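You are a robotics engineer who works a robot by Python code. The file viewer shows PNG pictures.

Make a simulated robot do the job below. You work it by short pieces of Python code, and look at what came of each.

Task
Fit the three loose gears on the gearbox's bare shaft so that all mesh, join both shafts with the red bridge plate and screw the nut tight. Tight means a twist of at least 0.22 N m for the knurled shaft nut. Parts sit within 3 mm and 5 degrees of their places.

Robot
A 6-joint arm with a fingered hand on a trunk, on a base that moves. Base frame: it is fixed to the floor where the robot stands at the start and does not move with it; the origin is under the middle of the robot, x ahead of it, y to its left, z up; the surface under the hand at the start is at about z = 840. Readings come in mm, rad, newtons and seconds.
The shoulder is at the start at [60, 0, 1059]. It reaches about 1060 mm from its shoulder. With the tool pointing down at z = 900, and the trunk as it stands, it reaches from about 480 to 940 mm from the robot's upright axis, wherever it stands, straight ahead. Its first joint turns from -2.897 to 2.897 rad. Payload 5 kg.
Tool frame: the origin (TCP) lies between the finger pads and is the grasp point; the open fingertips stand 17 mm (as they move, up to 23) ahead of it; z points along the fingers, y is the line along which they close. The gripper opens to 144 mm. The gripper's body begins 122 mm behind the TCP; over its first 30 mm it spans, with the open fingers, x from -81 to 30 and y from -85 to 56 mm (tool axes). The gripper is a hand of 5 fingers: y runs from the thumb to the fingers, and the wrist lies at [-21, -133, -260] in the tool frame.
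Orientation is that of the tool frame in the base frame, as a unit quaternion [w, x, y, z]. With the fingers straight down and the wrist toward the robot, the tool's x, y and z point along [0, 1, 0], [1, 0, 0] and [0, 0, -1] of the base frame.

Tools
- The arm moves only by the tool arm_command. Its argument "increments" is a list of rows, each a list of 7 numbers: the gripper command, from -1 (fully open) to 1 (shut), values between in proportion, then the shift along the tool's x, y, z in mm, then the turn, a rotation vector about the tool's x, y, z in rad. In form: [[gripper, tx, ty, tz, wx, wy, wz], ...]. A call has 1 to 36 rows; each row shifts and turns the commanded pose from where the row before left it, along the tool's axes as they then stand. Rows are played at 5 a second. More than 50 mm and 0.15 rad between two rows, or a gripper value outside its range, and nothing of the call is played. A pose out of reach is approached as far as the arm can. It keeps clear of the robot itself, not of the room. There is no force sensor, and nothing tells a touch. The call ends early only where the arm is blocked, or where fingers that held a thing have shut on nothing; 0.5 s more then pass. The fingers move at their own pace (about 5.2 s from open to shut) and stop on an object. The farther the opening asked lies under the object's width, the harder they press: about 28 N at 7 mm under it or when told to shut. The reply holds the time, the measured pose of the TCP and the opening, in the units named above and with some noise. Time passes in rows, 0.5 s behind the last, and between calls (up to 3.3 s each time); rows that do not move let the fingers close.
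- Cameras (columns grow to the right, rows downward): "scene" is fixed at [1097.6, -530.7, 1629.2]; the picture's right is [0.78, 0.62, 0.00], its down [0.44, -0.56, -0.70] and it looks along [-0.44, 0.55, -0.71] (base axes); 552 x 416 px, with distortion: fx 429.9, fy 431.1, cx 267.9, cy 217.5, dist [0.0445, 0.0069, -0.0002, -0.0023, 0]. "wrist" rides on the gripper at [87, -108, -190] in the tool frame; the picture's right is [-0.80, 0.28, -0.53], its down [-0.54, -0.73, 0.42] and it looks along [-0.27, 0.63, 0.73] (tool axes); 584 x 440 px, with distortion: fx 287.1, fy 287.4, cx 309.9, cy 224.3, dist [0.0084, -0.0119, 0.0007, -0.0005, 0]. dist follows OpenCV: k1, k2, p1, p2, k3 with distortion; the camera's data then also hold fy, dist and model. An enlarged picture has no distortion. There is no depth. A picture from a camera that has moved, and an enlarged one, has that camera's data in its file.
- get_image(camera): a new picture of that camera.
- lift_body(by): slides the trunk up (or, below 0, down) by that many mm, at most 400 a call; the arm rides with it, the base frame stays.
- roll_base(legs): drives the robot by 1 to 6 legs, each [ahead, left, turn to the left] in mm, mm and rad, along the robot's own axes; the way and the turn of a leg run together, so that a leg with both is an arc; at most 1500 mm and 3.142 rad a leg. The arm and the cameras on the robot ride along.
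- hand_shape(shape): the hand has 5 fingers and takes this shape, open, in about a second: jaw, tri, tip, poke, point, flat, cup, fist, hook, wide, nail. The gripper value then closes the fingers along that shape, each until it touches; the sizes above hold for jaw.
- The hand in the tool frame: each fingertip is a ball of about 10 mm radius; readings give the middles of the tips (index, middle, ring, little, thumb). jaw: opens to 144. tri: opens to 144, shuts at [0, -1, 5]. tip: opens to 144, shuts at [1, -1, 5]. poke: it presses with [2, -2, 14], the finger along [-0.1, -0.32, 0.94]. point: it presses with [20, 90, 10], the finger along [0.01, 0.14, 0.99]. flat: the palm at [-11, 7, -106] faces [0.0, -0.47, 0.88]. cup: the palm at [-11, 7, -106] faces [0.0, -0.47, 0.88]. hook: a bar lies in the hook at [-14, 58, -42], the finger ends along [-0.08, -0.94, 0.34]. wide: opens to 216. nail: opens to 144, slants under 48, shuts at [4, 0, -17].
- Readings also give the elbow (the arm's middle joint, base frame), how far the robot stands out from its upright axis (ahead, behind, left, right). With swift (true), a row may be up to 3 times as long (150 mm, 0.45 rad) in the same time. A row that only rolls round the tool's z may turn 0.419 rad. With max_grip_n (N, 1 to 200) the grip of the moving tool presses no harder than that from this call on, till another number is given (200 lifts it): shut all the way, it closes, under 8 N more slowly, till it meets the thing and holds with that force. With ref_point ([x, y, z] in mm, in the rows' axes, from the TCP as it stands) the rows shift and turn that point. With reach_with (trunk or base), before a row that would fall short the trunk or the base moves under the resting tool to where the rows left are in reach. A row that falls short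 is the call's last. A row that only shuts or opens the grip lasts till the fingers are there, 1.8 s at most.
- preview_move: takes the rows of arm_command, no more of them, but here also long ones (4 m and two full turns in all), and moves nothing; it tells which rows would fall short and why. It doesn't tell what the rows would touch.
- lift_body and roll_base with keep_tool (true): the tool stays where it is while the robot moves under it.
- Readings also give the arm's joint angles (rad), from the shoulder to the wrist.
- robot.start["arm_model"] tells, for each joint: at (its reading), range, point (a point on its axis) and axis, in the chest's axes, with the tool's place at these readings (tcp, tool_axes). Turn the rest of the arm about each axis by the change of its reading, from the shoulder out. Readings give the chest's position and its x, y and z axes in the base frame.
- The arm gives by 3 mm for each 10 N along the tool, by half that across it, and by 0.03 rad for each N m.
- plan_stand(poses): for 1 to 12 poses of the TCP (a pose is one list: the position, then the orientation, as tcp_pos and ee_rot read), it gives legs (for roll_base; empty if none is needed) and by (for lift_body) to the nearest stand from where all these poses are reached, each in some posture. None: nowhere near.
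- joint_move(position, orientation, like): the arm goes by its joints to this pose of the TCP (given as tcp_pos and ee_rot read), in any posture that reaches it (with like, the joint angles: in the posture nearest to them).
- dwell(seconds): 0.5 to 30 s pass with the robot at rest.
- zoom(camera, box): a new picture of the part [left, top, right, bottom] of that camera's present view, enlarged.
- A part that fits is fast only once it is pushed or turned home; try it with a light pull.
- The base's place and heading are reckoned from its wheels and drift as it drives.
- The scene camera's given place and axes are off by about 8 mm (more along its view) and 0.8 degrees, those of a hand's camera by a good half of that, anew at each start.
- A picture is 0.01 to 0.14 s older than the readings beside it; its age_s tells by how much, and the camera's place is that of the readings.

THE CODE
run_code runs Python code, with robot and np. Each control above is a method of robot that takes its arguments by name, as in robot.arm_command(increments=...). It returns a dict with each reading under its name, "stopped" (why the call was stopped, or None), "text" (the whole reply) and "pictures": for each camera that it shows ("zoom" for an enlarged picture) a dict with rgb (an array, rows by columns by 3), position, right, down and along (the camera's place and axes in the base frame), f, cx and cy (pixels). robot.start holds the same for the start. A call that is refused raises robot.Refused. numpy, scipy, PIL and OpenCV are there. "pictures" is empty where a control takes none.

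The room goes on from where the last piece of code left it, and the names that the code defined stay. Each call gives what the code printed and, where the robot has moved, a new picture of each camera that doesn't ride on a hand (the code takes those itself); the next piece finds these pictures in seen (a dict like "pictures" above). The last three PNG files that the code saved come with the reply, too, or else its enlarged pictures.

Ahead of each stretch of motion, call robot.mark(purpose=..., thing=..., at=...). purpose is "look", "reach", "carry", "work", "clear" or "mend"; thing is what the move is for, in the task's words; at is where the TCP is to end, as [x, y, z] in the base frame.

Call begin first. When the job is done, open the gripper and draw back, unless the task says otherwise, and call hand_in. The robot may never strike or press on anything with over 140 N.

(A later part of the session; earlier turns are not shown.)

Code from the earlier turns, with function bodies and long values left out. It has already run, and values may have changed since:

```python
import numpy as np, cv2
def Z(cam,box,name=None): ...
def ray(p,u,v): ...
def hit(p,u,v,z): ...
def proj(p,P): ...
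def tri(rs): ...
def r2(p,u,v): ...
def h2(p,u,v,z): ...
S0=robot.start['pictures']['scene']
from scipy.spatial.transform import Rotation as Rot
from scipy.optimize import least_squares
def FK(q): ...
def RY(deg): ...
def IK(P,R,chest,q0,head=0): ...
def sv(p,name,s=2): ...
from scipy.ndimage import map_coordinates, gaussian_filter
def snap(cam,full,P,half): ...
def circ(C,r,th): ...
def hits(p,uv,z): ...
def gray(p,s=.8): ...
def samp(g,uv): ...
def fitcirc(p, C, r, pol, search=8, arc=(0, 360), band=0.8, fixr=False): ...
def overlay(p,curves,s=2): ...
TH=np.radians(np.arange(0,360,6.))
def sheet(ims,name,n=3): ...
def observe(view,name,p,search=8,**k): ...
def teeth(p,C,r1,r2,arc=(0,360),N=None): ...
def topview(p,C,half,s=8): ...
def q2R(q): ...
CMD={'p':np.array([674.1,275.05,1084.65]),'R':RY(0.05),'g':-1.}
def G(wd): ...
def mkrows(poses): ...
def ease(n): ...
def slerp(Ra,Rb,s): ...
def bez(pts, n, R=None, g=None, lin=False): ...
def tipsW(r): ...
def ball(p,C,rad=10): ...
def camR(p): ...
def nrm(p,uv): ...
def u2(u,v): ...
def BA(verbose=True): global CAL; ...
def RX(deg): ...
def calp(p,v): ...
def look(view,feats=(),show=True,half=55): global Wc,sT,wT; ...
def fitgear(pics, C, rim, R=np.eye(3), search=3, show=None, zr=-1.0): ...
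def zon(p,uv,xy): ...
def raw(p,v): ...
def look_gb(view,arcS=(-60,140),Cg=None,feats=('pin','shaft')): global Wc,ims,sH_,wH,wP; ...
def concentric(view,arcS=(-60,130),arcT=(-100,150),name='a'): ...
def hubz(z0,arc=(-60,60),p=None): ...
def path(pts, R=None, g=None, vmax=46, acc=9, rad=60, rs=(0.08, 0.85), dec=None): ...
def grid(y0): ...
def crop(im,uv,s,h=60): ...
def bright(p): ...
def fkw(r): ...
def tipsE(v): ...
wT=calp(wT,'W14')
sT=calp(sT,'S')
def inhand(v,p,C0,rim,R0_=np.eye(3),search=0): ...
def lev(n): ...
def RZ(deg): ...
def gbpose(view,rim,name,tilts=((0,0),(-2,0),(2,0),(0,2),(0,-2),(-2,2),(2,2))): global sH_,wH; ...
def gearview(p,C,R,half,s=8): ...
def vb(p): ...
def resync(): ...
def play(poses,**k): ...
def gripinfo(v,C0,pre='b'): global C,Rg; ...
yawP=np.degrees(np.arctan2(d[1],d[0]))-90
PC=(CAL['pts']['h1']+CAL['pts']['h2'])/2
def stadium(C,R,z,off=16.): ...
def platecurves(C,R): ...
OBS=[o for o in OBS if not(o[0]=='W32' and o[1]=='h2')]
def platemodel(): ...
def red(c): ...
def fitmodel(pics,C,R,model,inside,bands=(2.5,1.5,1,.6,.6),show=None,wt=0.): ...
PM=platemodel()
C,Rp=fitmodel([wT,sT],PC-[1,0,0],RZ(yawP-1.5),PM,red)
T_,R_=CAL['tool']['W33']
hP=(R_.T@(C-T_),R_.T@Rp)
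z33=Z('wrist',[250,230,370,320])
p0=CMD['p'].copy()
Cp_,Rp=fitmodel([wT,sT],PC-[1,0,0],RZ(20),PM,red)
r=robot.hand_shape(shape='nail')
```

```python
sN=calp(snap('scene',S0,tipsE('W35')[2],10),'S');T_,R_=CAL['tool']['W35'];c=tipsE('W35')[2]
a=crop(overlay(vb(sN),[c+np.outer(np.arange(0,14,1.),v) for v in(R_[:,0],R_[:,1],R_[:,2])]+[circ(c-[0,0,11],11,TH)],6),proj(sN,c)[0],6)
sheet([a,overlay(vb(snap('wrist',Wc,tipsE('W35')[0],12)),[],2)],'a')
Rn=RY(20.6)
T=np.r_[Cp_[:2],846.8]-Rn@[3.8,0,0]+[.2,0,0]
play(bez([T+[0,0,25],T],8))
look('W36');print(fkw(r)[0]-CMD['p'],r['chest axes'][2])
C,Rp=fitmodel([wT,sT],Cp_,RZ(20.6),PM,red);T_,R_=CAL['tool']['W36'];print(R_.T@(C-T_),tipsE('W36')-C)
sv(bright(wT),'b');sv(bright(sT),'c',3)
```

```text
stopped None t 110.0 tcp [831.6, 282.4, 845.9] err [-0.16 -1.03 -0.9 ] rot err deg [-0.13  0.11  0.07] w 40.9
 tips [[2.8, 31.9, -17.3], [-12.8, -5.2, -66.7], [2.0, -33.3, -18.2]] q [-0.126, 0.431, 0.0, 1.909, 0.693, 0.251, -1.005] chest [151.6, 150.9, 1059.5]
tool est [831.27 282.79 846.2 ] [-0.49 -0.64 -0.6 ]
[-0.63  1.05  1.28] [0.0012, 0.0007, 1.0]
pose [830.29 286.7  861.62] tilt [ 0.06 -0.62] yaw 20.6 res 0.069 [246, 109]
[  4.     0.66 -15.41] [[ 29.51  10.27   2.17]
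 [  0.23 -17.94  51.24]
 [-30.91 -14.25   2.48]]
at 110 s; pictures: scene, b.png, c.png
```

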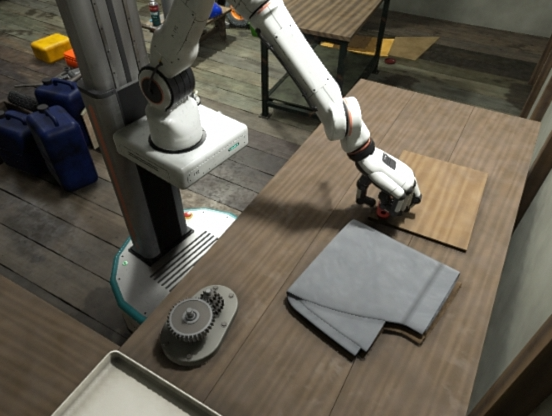

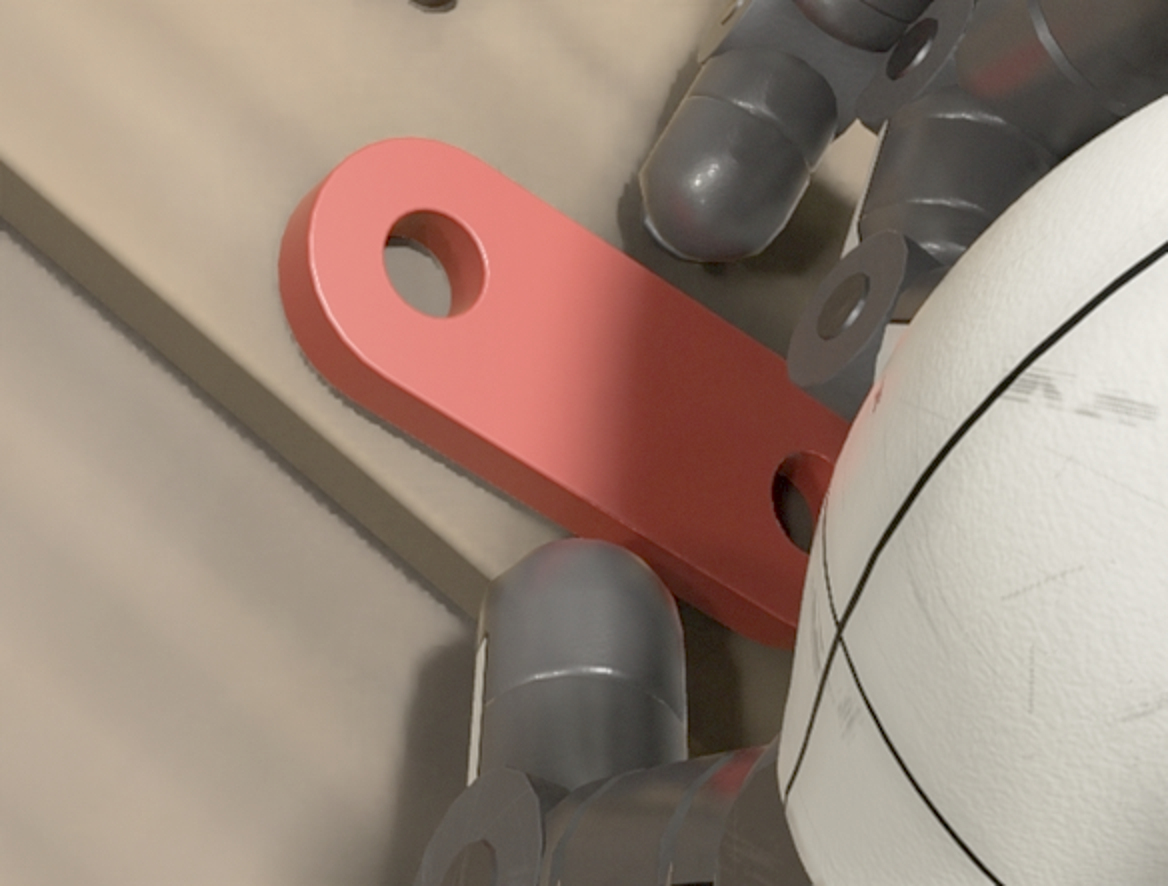

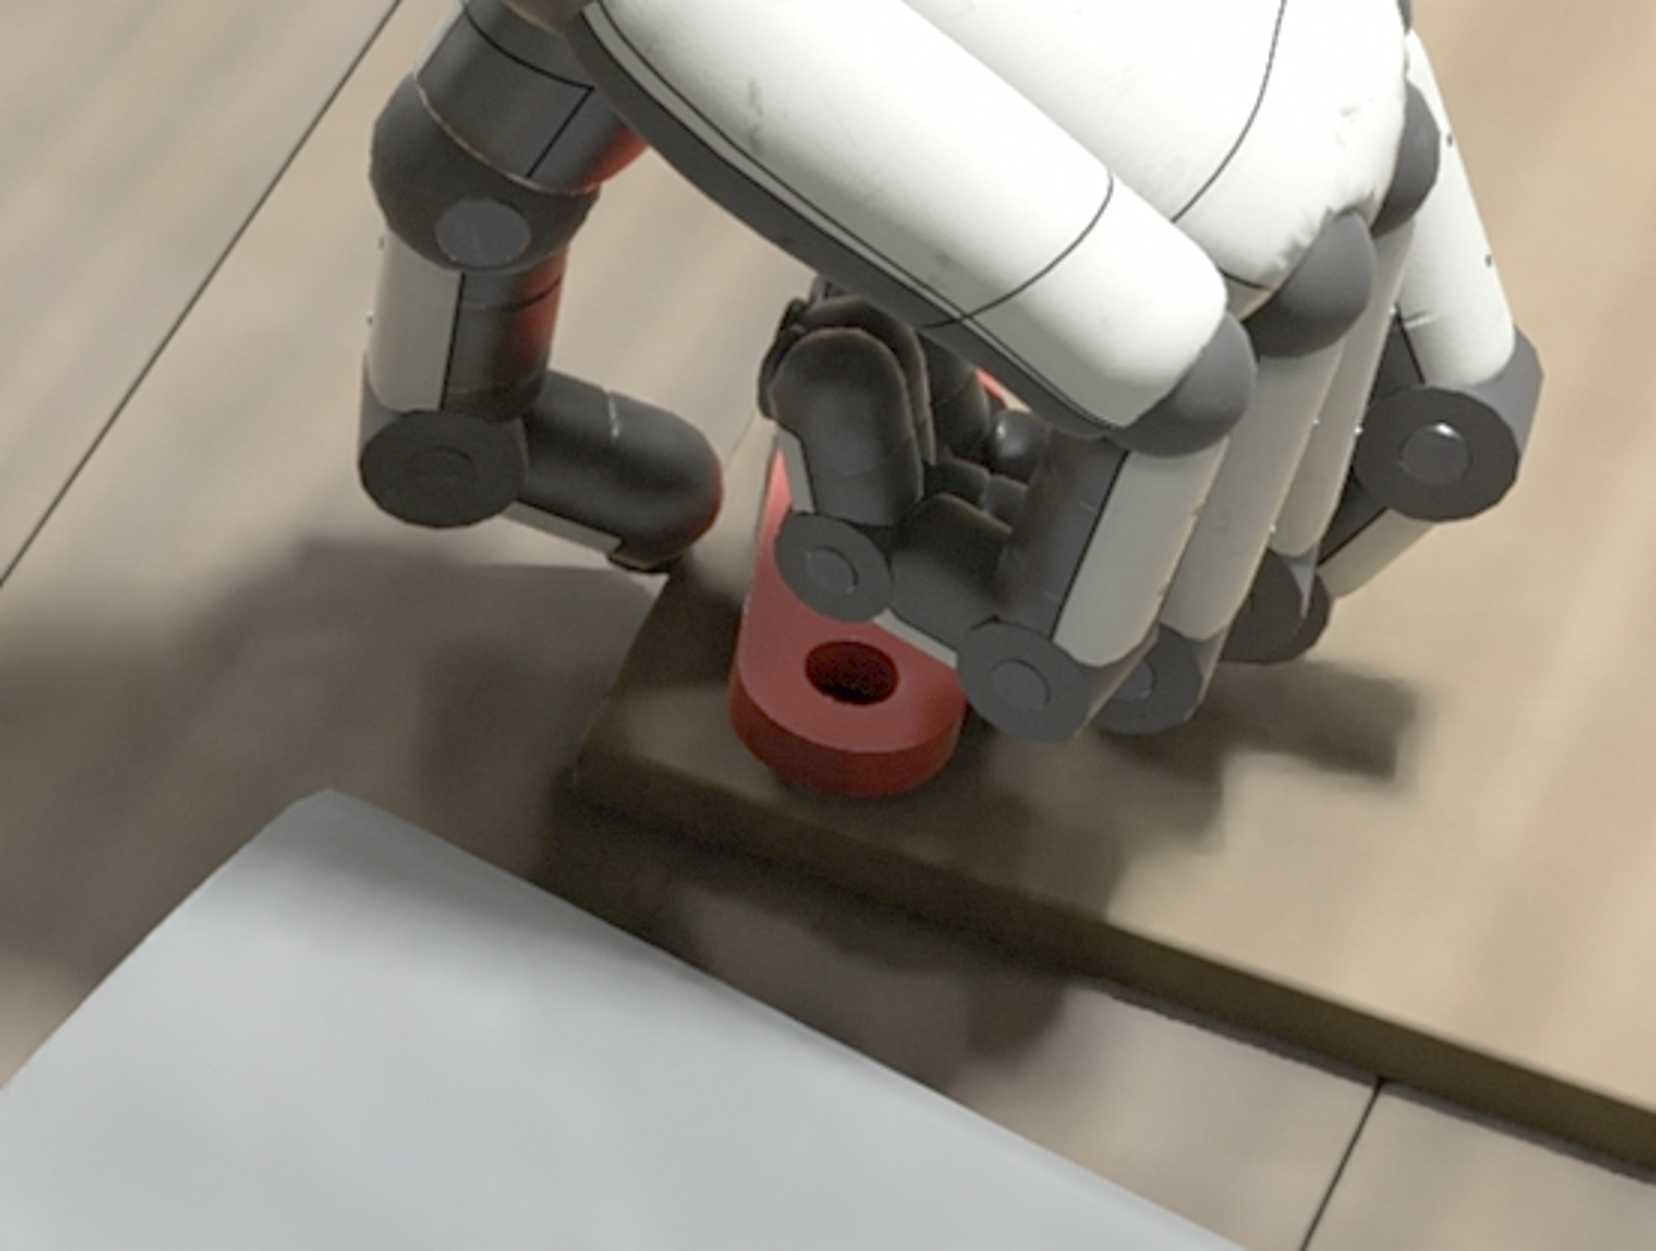

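View /workdir/runs/start0/a.png

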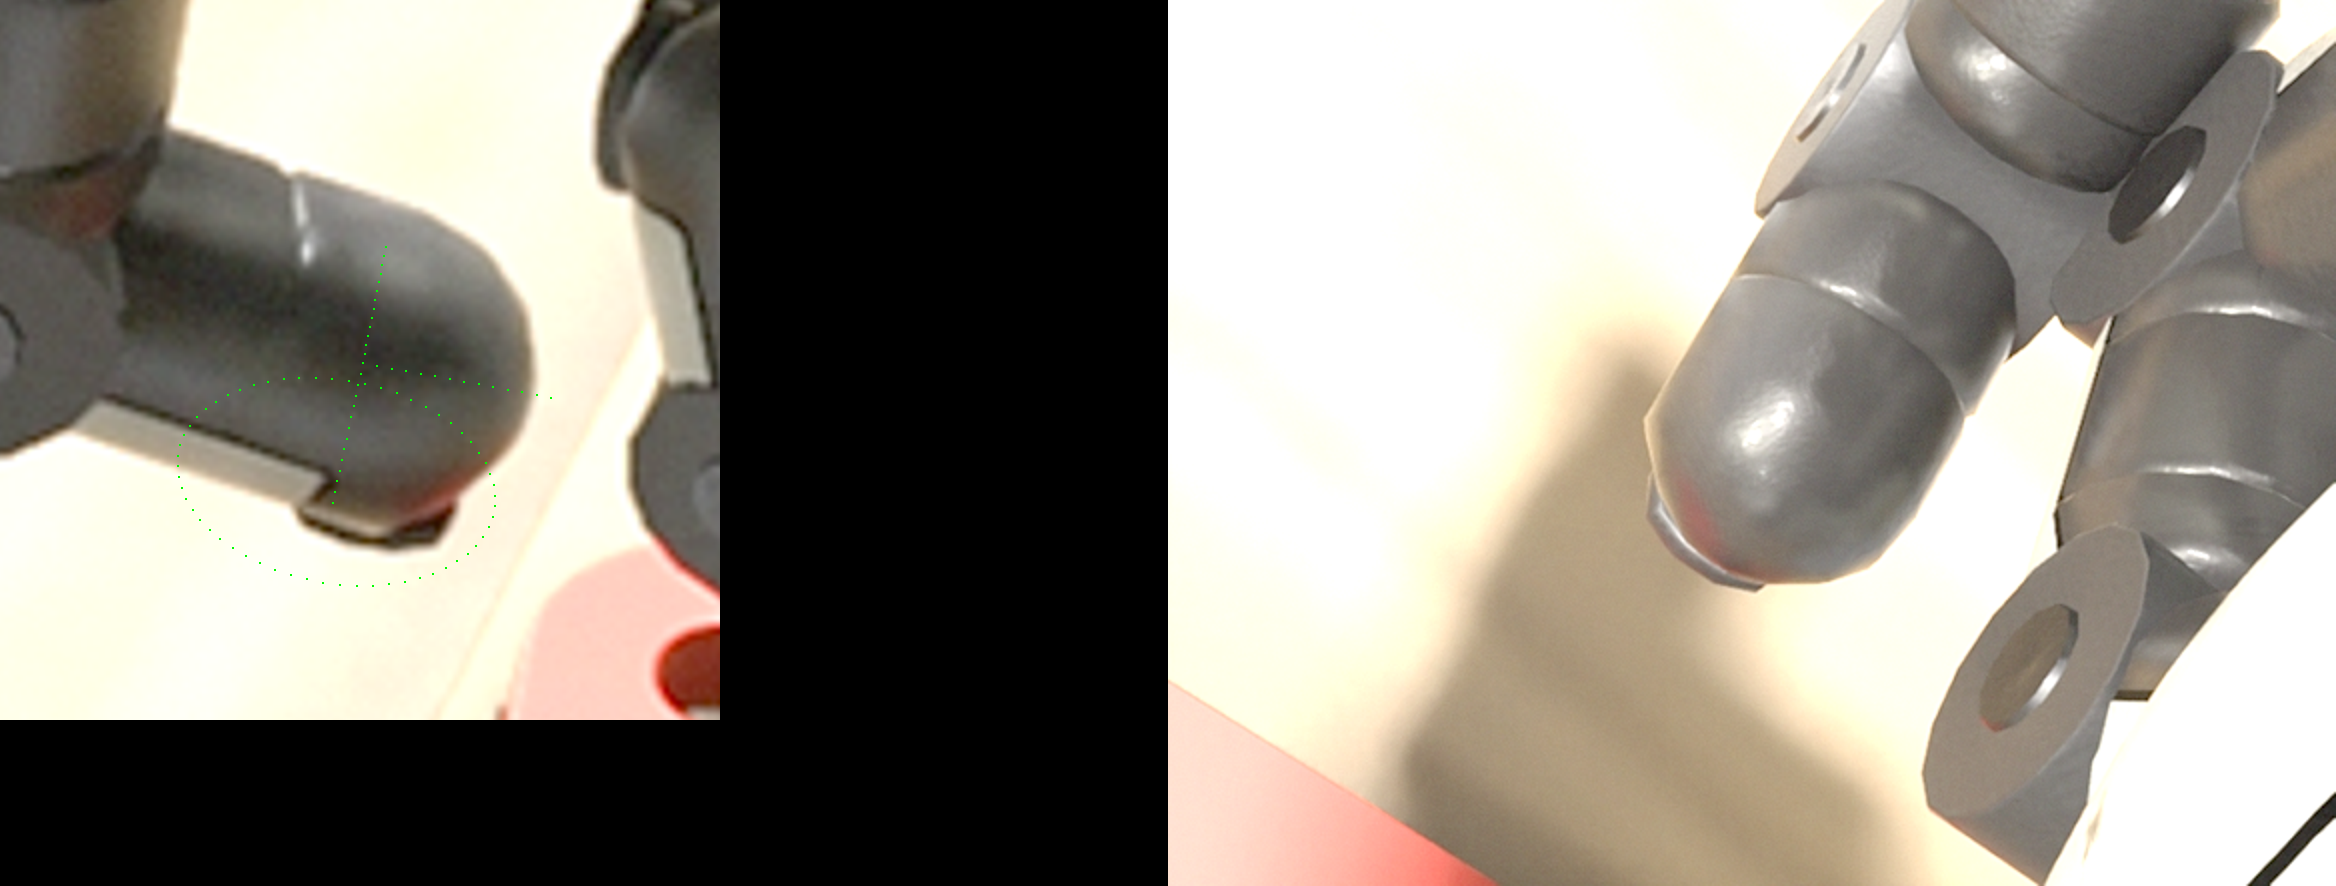

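```python
play([(CMD['p']+[.3,.5,.2],CMD['R'],G(10))]*4,max_grip_n=12)
look('W37');print(fkw(r)[0]-CMD['p'],r['chest axes'][2])
C,Rp=fitmodel([wT,sT],C,Rp,PM,red,bands=(4,2.5,1.5,1,.6,.6));T_,R_=CAL['tool']['W37'];hP=(R_.T@(C-T_),R_.T@Rp);print(hP[0],(tipsE('W37')-C)@Rp)
sv(bright(wT),'b');sv(bright(sT),'c',3)
```

```text
stopped None t 111.9 tcp [830.9, 283.0, 848.0] err [-1.16 -0.93  1.  ] rot err deg [-0.07  0.2   0.07] w 26.2
 tips [[2.2, 22.0, -15.4], [-11.9, -5.0, -82.8], [3.0, -25.4, -18.4]] q [-0.126, 0.431, 0.0, 1.908, 0.689, 0.253, -1.004] chest [151.5, 150.9, 1059.5]
tool est [831.13 283.23 847.61] [-0.92 -0.7   0.61]
[-1.    0.61  1.37] [0.0011, 0.0007, 1.0]
pose [829.46 286.66 861.73] tilt [ 0.06 -0.98] yaw 21.65 res 0.053 [222, 80]
[  3.8   -0.17 -14.12] [[ 22.18  -1.7    1.12]
 [ -4.41 -16.04  68.63]
 [-25.2   -0.72   4.45]]
at 112 s; pictures: scene, b.png, c.png
```

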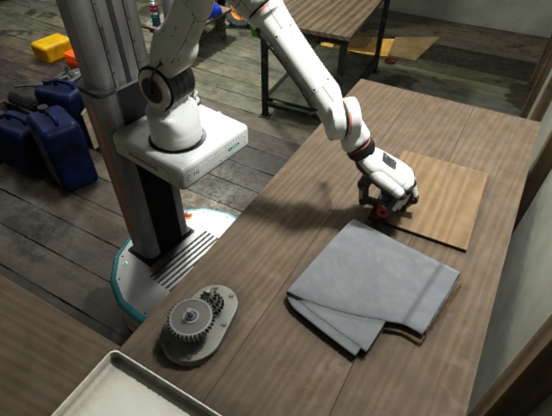

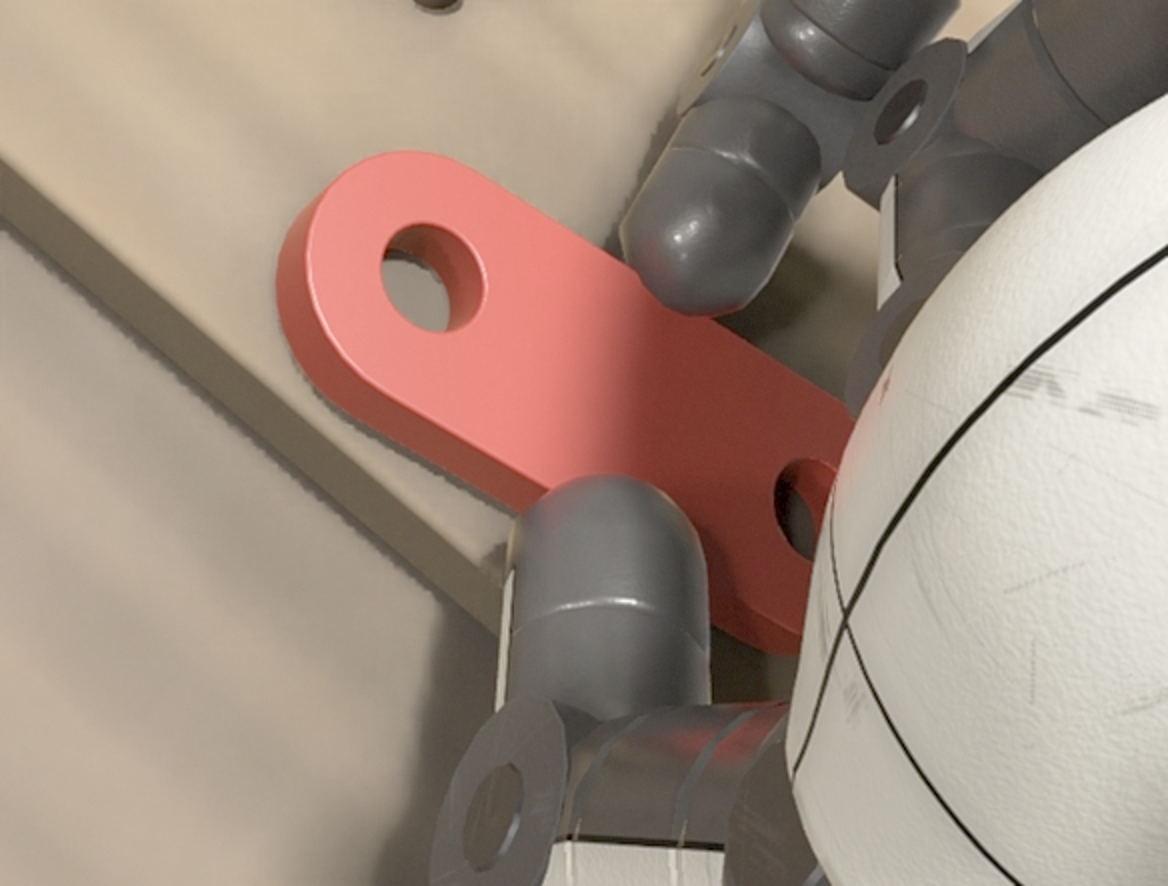

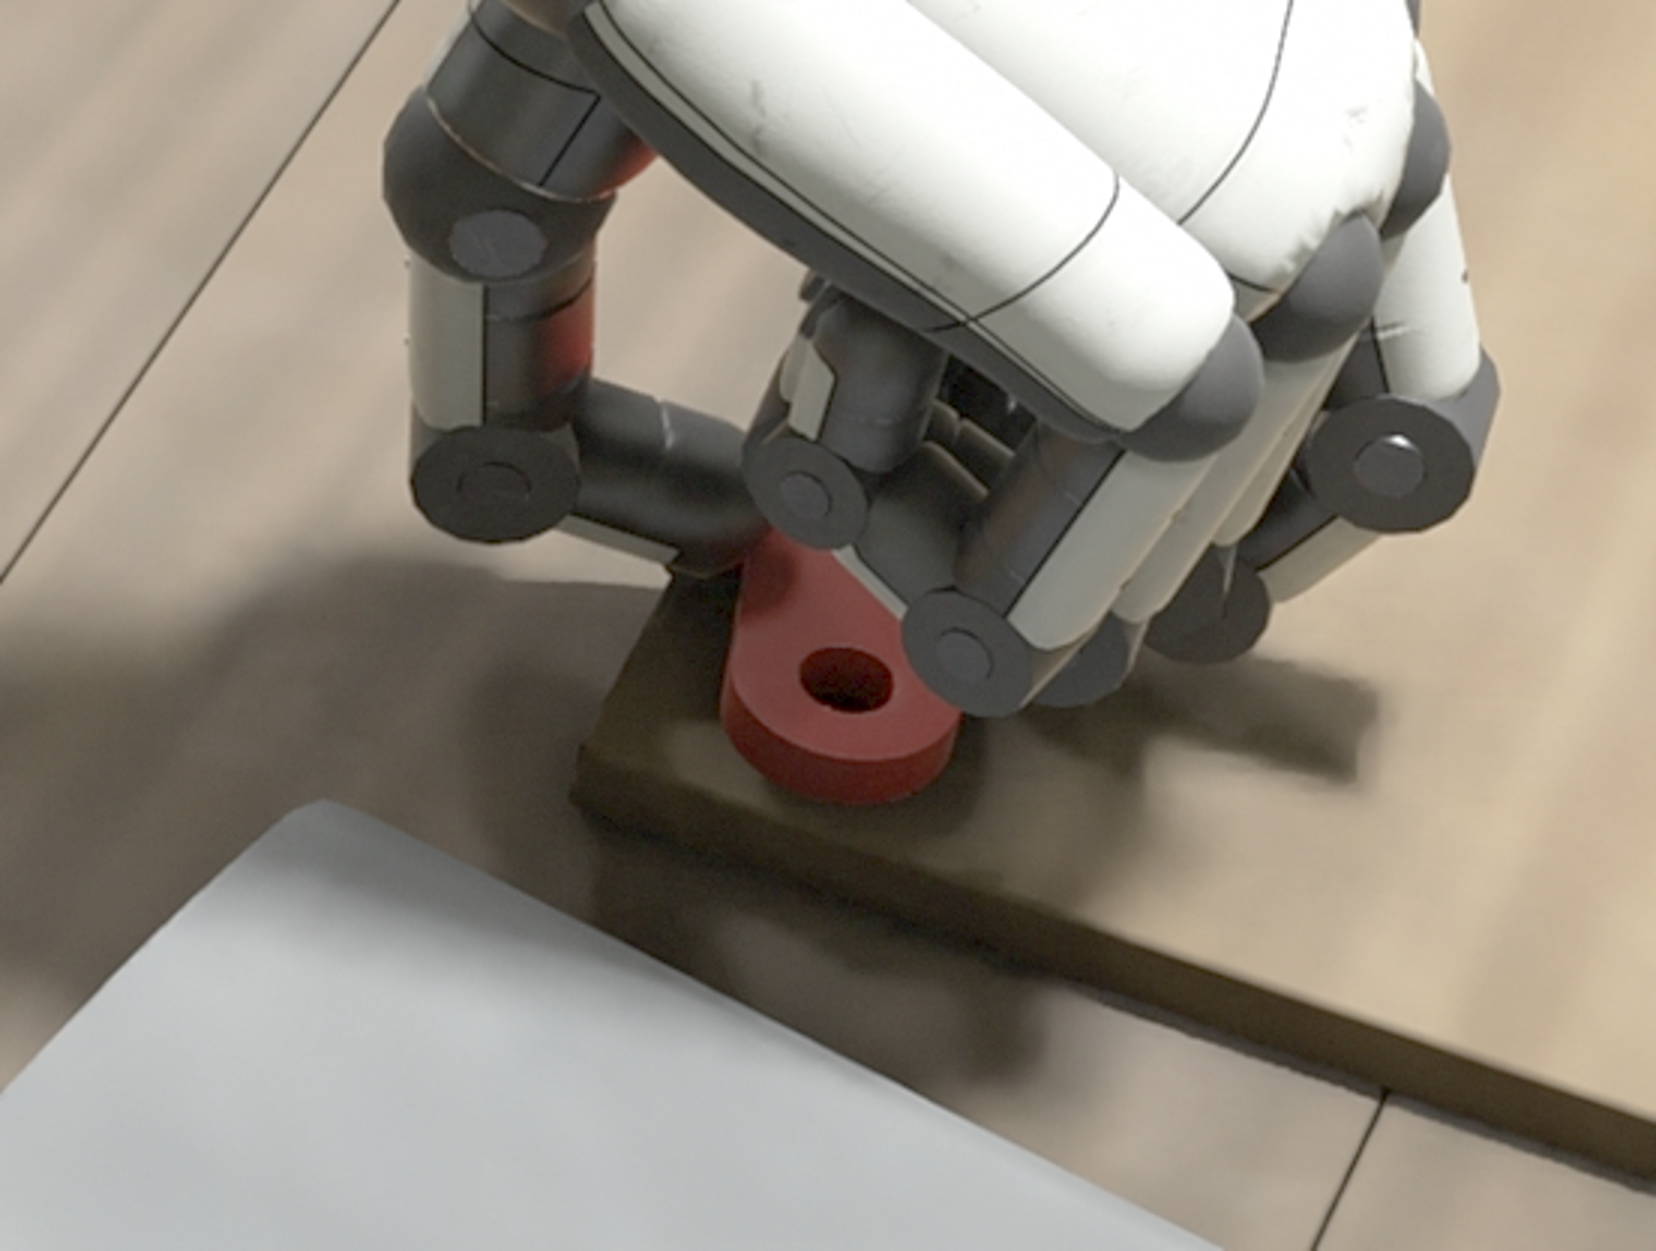

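```python
z37=Z('wrist',[250,215,370,305])
robot.mark(purpose='carry',thing='red bridge plate onto both shafts',at=[696,-245,905])
p0=CMD['p'].copy();play([(p0+[0,0,z],CMD['R'],CMD['g']) for z in (1.2,3,5.5,9,13,15)])
look('W38');T_,R_=CAL['tool']['W38']
C,Rp=fitmodel([wT,sT],T_+R_@hP[0],R_@hP[1],PM,red,bands=(4,2.5,1.5,1,.6,.6),show='bc');print(R_.T@(C-T_),(tipsE('W38')-C)@Rp)
z38=Z('wrist',[250,215,370,305]);sheet([overlay(bright(z),[],1) for z in(z37,z38)],'a')
```

```text
stopped None t 113.4 tcp [833.0, 284.3, 862.4] err [0.94 0.37 0.4 ] rot err deg [-0.13  0.11  0.07] w 25.1
 tips [[2.2, 22.0, -15.4], [-12.5, -3.1, -82.8], [3.0, -25.4, -18.4]] q [-0.126, 0.407, 0.0, 1.901, 0.595, 0.279, -0.918] chest [151.7, 150.9, 1059.5]
tool est [832.29 284.1  862.02] [0.23 0.17 0.02]
pose [825.95 285.62 880.  ] tilt [8.79 1.6 ] yaw 35.18 res 0.107 [119, 36]
[  3.72  -5.17 -18.04] [[ 25.83  -8.46  -2.92]
 [  1.82  -6.73  66.43]
 [-19.77   4.29   0.87]]
at 113 s; pictures: scene, b.png, c.png, a.png
```

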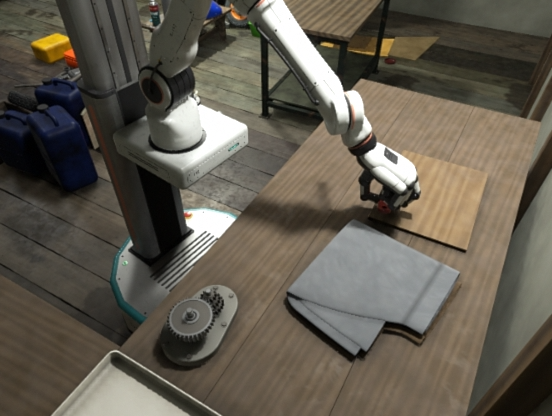

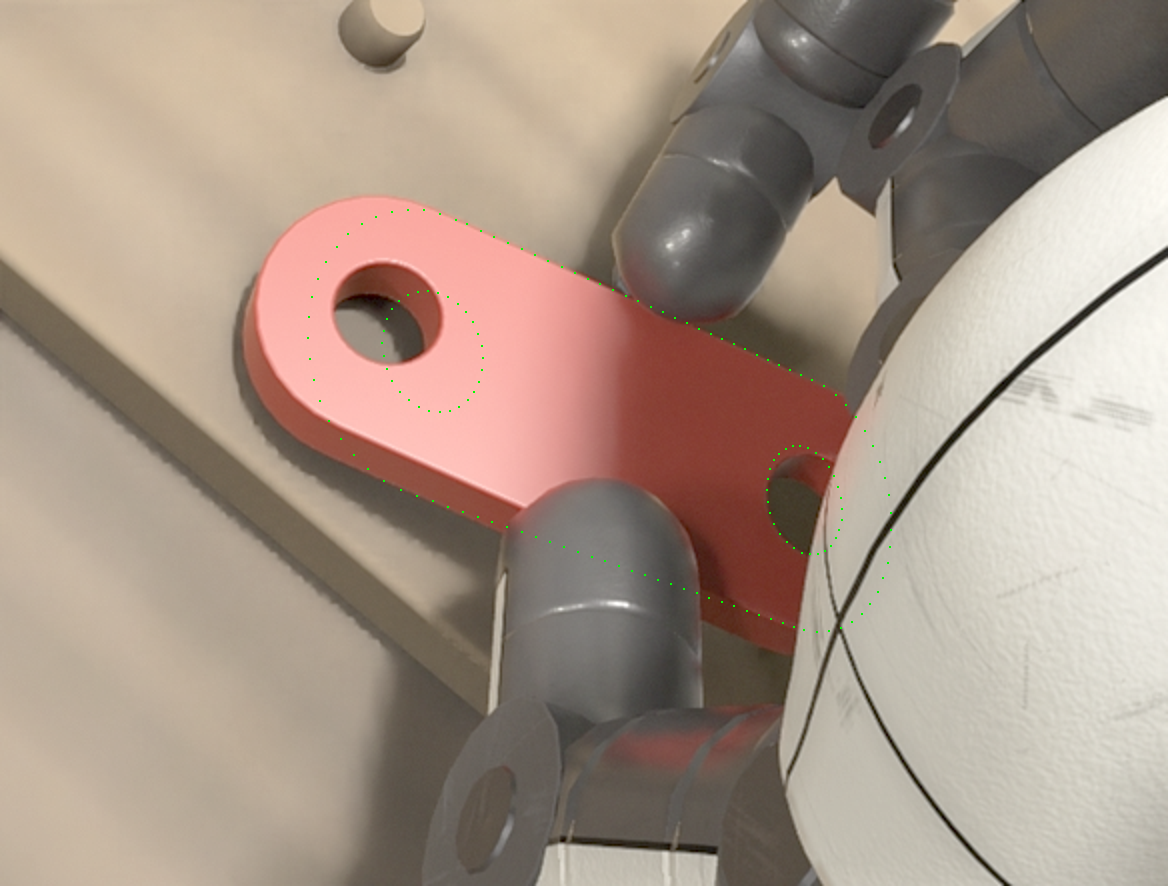

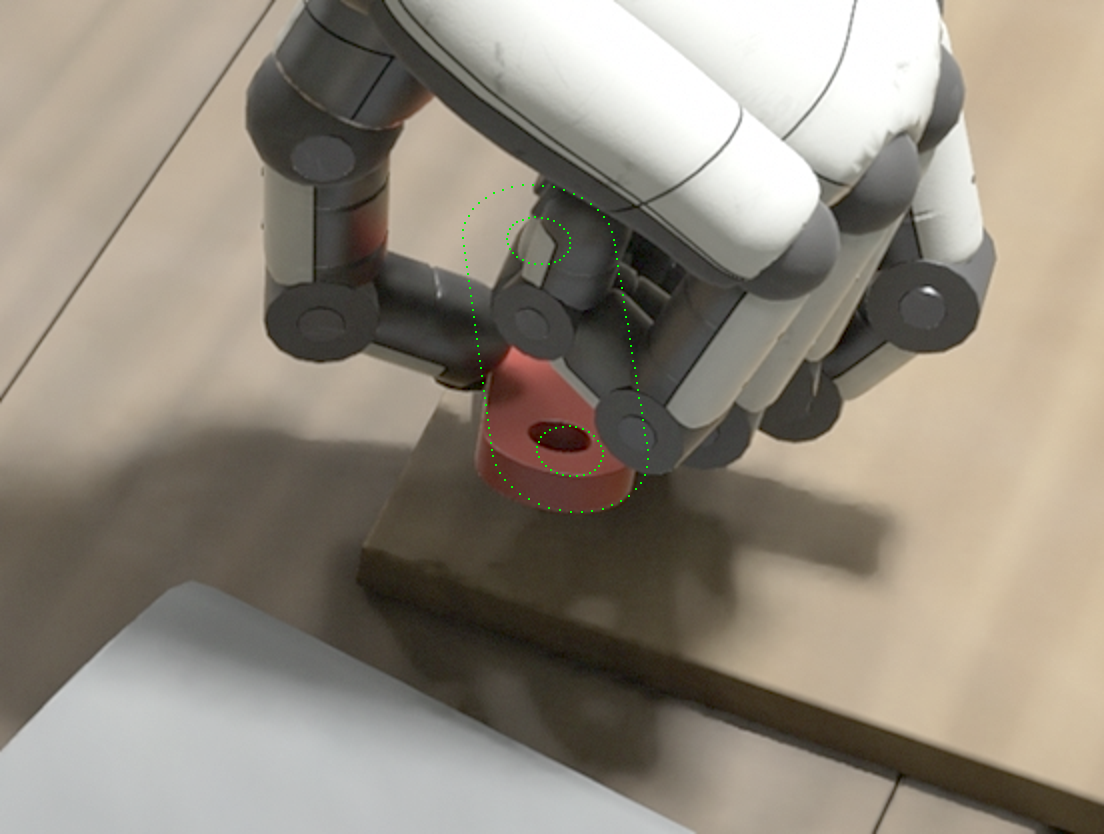

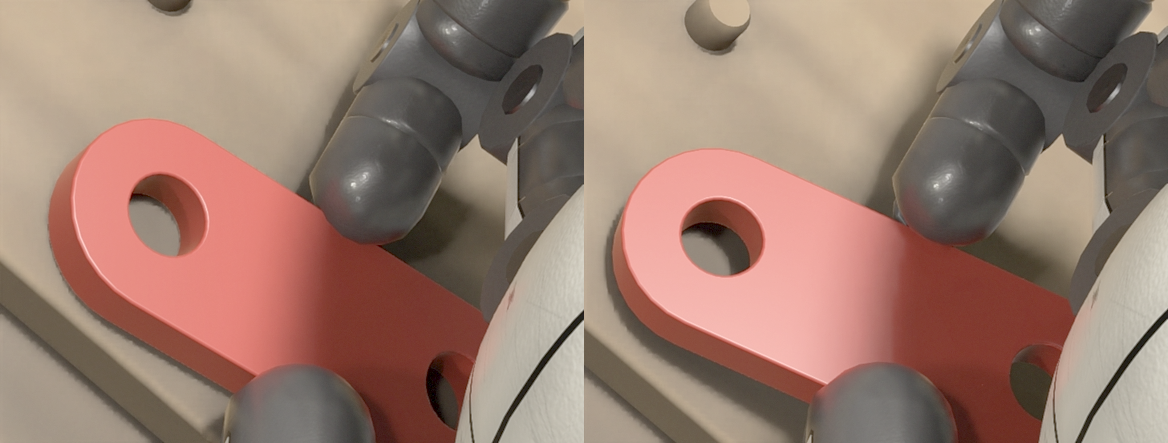

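```python
for tl in (12,16,20):
    C,Rp=fitmodel([wT,sT],T_+R_@hP[0]-[0,0,3],R_@hP[1]@RX(-tl),PM,red,bands=(2.5,2,1.5,1,.6,.6),show='bc')
    print(R_.T@(C-T_),((tipsE('W38')-C)@Rp)[[0,2]],'lowest',stadium(C,Rp,-8)[:,2].min(),np.degrees(np.arcsin(Rp[2,:2])))
```

```text
pose [830.36 288.04 872.43] tilt [-12.55  -7.16] yaw 21.58 res 0.091 [203, 70]
[  4.38  -0.26 -10.41] [[ 22.38  -3.27   3.69]
 [-24.92  -3.41   8.06]] lowest 853.4787486474493 [  2.11 -14.45]
pose [830.44 288.04 872.31] tilt [-12.72  -7.33] yaw 21.49 res 0.098 [204, 71]
[  4.34  -0.18 -10.29] [[ 22.32  -3.24   3.76]
 [-24.98  -3.49   8.22]] lowest 853.1973452784539 [  2.23 -14.67]
pose [830.22 288.08 872.62] tilt [-12.93  -7.47] yaw 21.39 res 0.089 [201, 55]
[  4.46  -0.37 -10.6 ] [[ 22.51  -3.24   3.39]
 [-24.78  -3.61   7.89]] lowest 853.3236937270366 [  2.32 -14.92]
at 113 s; pictures: b.png, c.png
```

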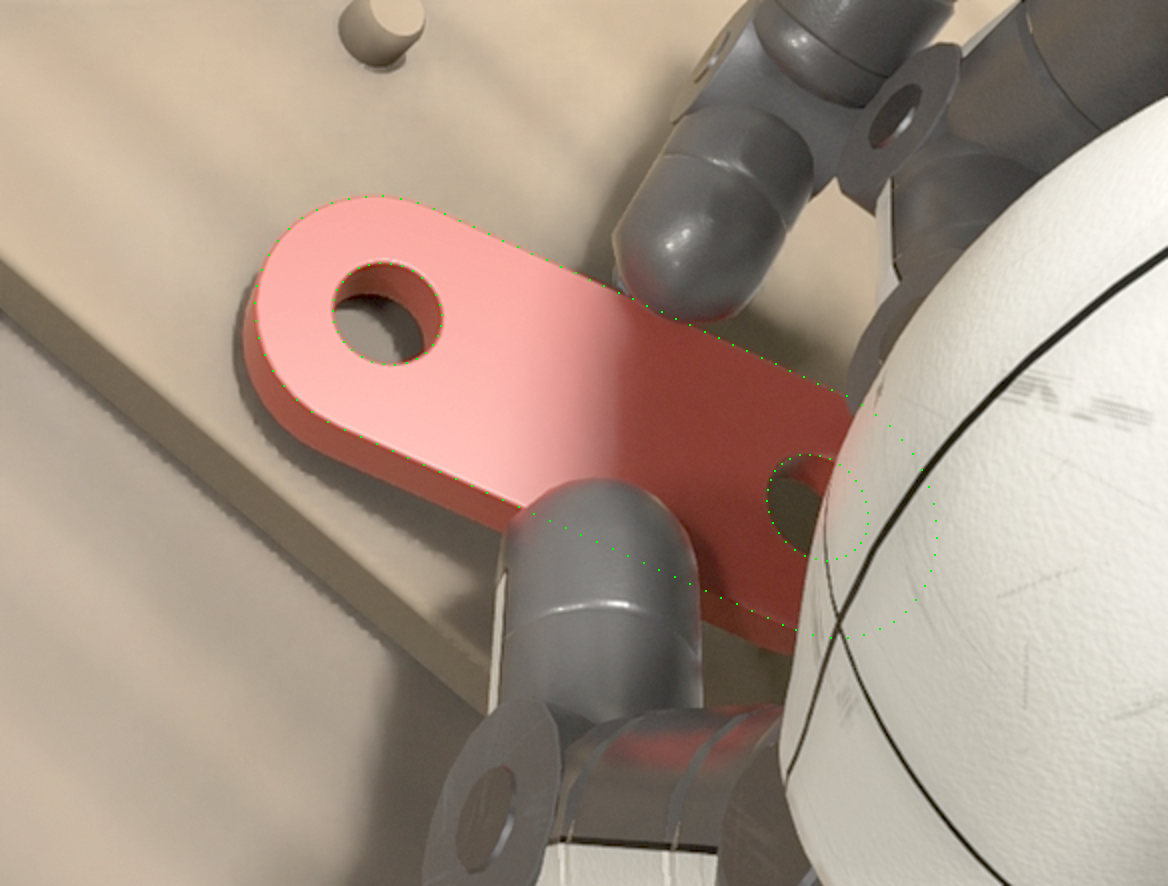

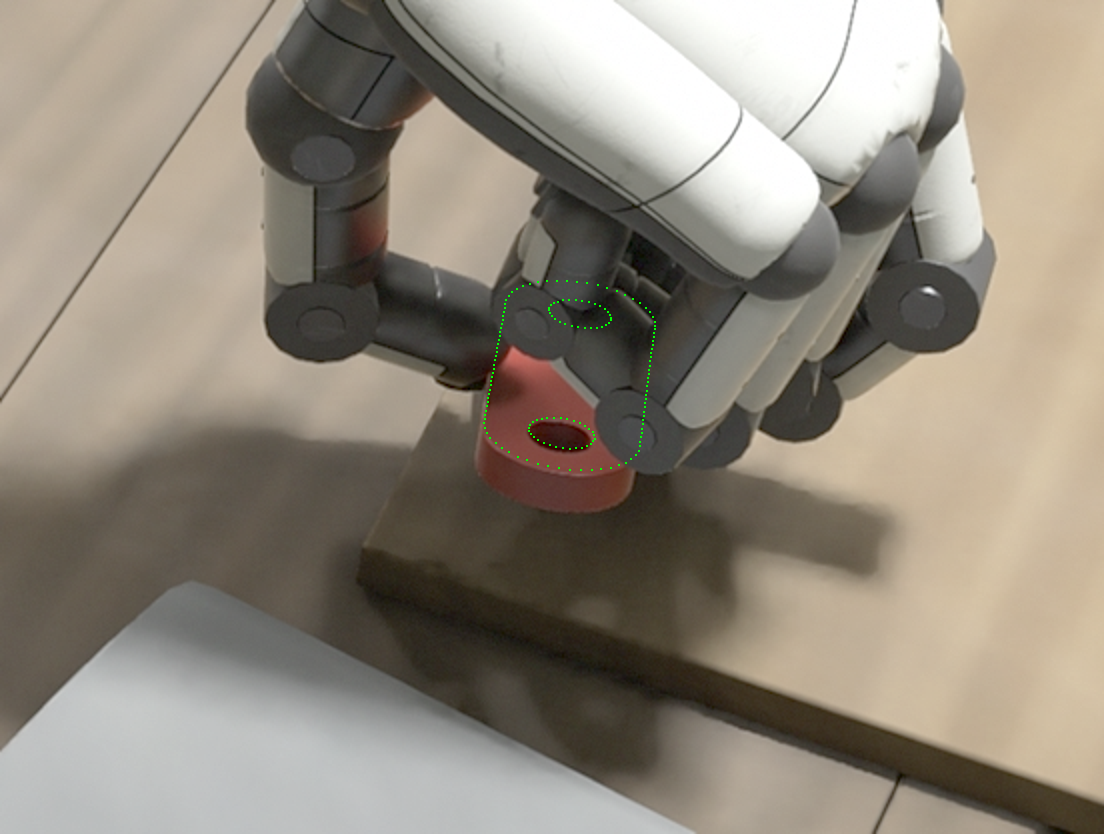

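```python
robot.mark(purpose='mend',thing='red bridge plate',at=[830,287,875])
p0=CMD['p'].copy()
ps=[(p0-[0,0,z],CMD['R'],CMD['g']) for z in (2,6,9.5,11)]
ps+=[(ps[-1][0],CMD['R'],G(40))]
ps+=[(p0+[0,0,z],CMD['R'],G(40)) for z in (-7,3,16,25,28)]
play(ps)
r=robot.hand_shape(shape='tri');CMD['g']=-1
look('W39')
Cp_,Rp=fitmodel([wT,sT],[830,287,861.6],RZ(21.5),PM,red,bands=(3,2,1.5,1,.6,.6),show='bc')
```

```text
stopped None t 116.7 tcp [830.9, 283.1, 890.0] err [-1.16 -0.83  0.  ] rot err deg [-0.13  0.11 -0.09] w 40.0
 tips [[1.7, 31.0, -15.9], [-11.4, -4.9, -66.9], [2.2, -32.0, -17.8]] q [-0.126, 0.361, 0.0, 1.888, 0.457, 0.337, -0.805] chest [151.6, 150.9, 1059.5]
tool est [831.32 283.43 889.49] [-0.74 -0.5  -0.51]
pose [829.48 287.67 861.77] tilt [ 0.31 -0.66] yaw 21.65 res 0.102 [318, 229]
at 120 s; pictures: scene, b.png, c.png
```

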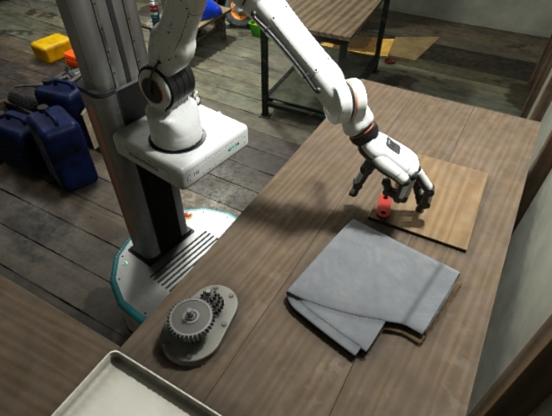

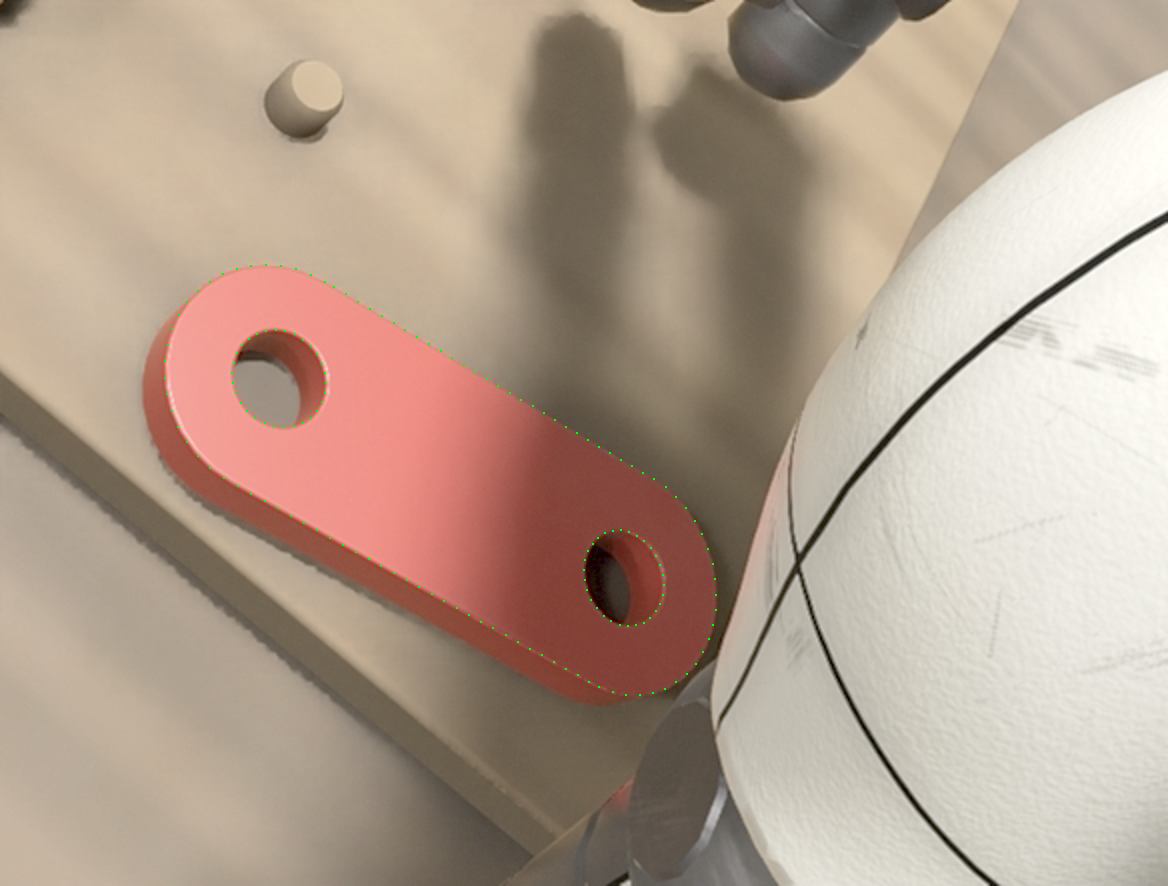

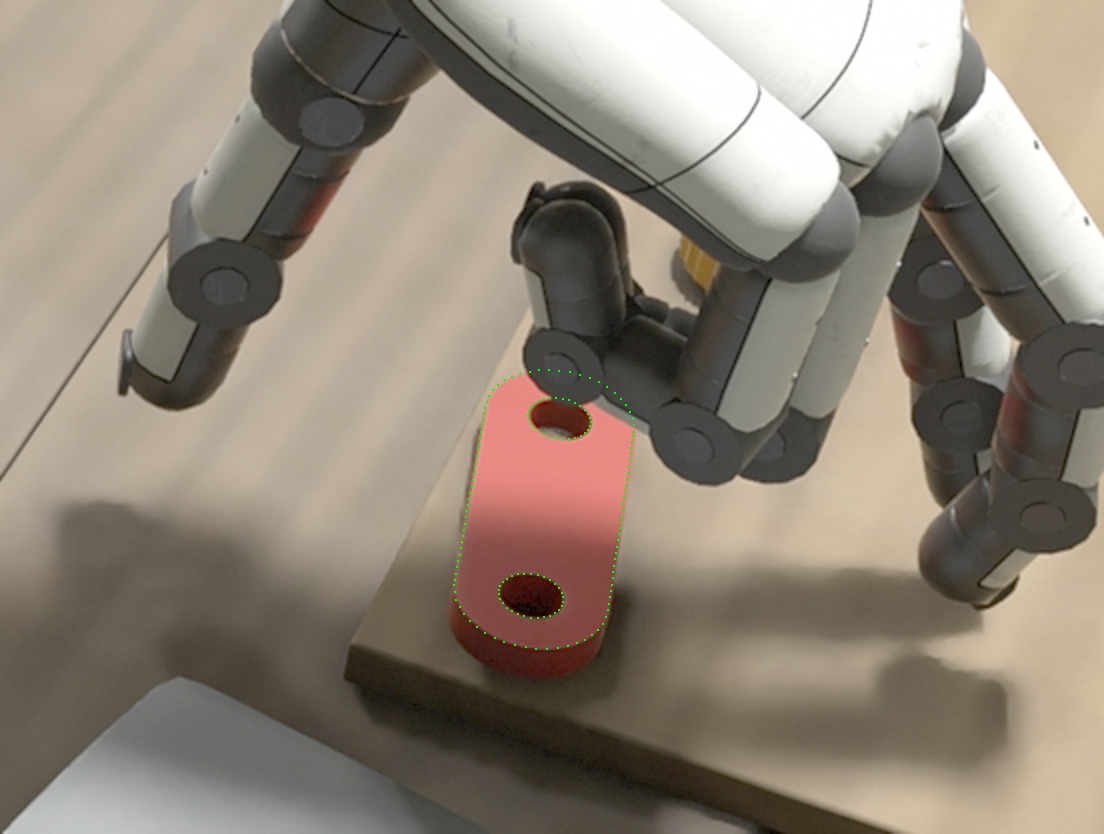

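```python
look('W40',half=90)
sv(wT,'a',2); sv(sT,'b',2)
Sfull=robot.get_image(camera='scene')['pictures']['scene']; sv(Sfull,'c',2)
print(Cp_,Rp)
```

```text
(pts, R=None, g=None, vmax=46, acc=9, rad=60, rs=(0.08, 0.85), dec=None)
tool est [831.32 283.42 889.49] [-0.74 -0.51 -0.51]
[829.48 287.67 861.77] [[ 0.93 -0.37 -0.01]
 [ 0.37  0.93 -0.01]
 [ 0.01  0.    1.  ]]
at 125 s; pictures: a.png, b.png, c.png
```

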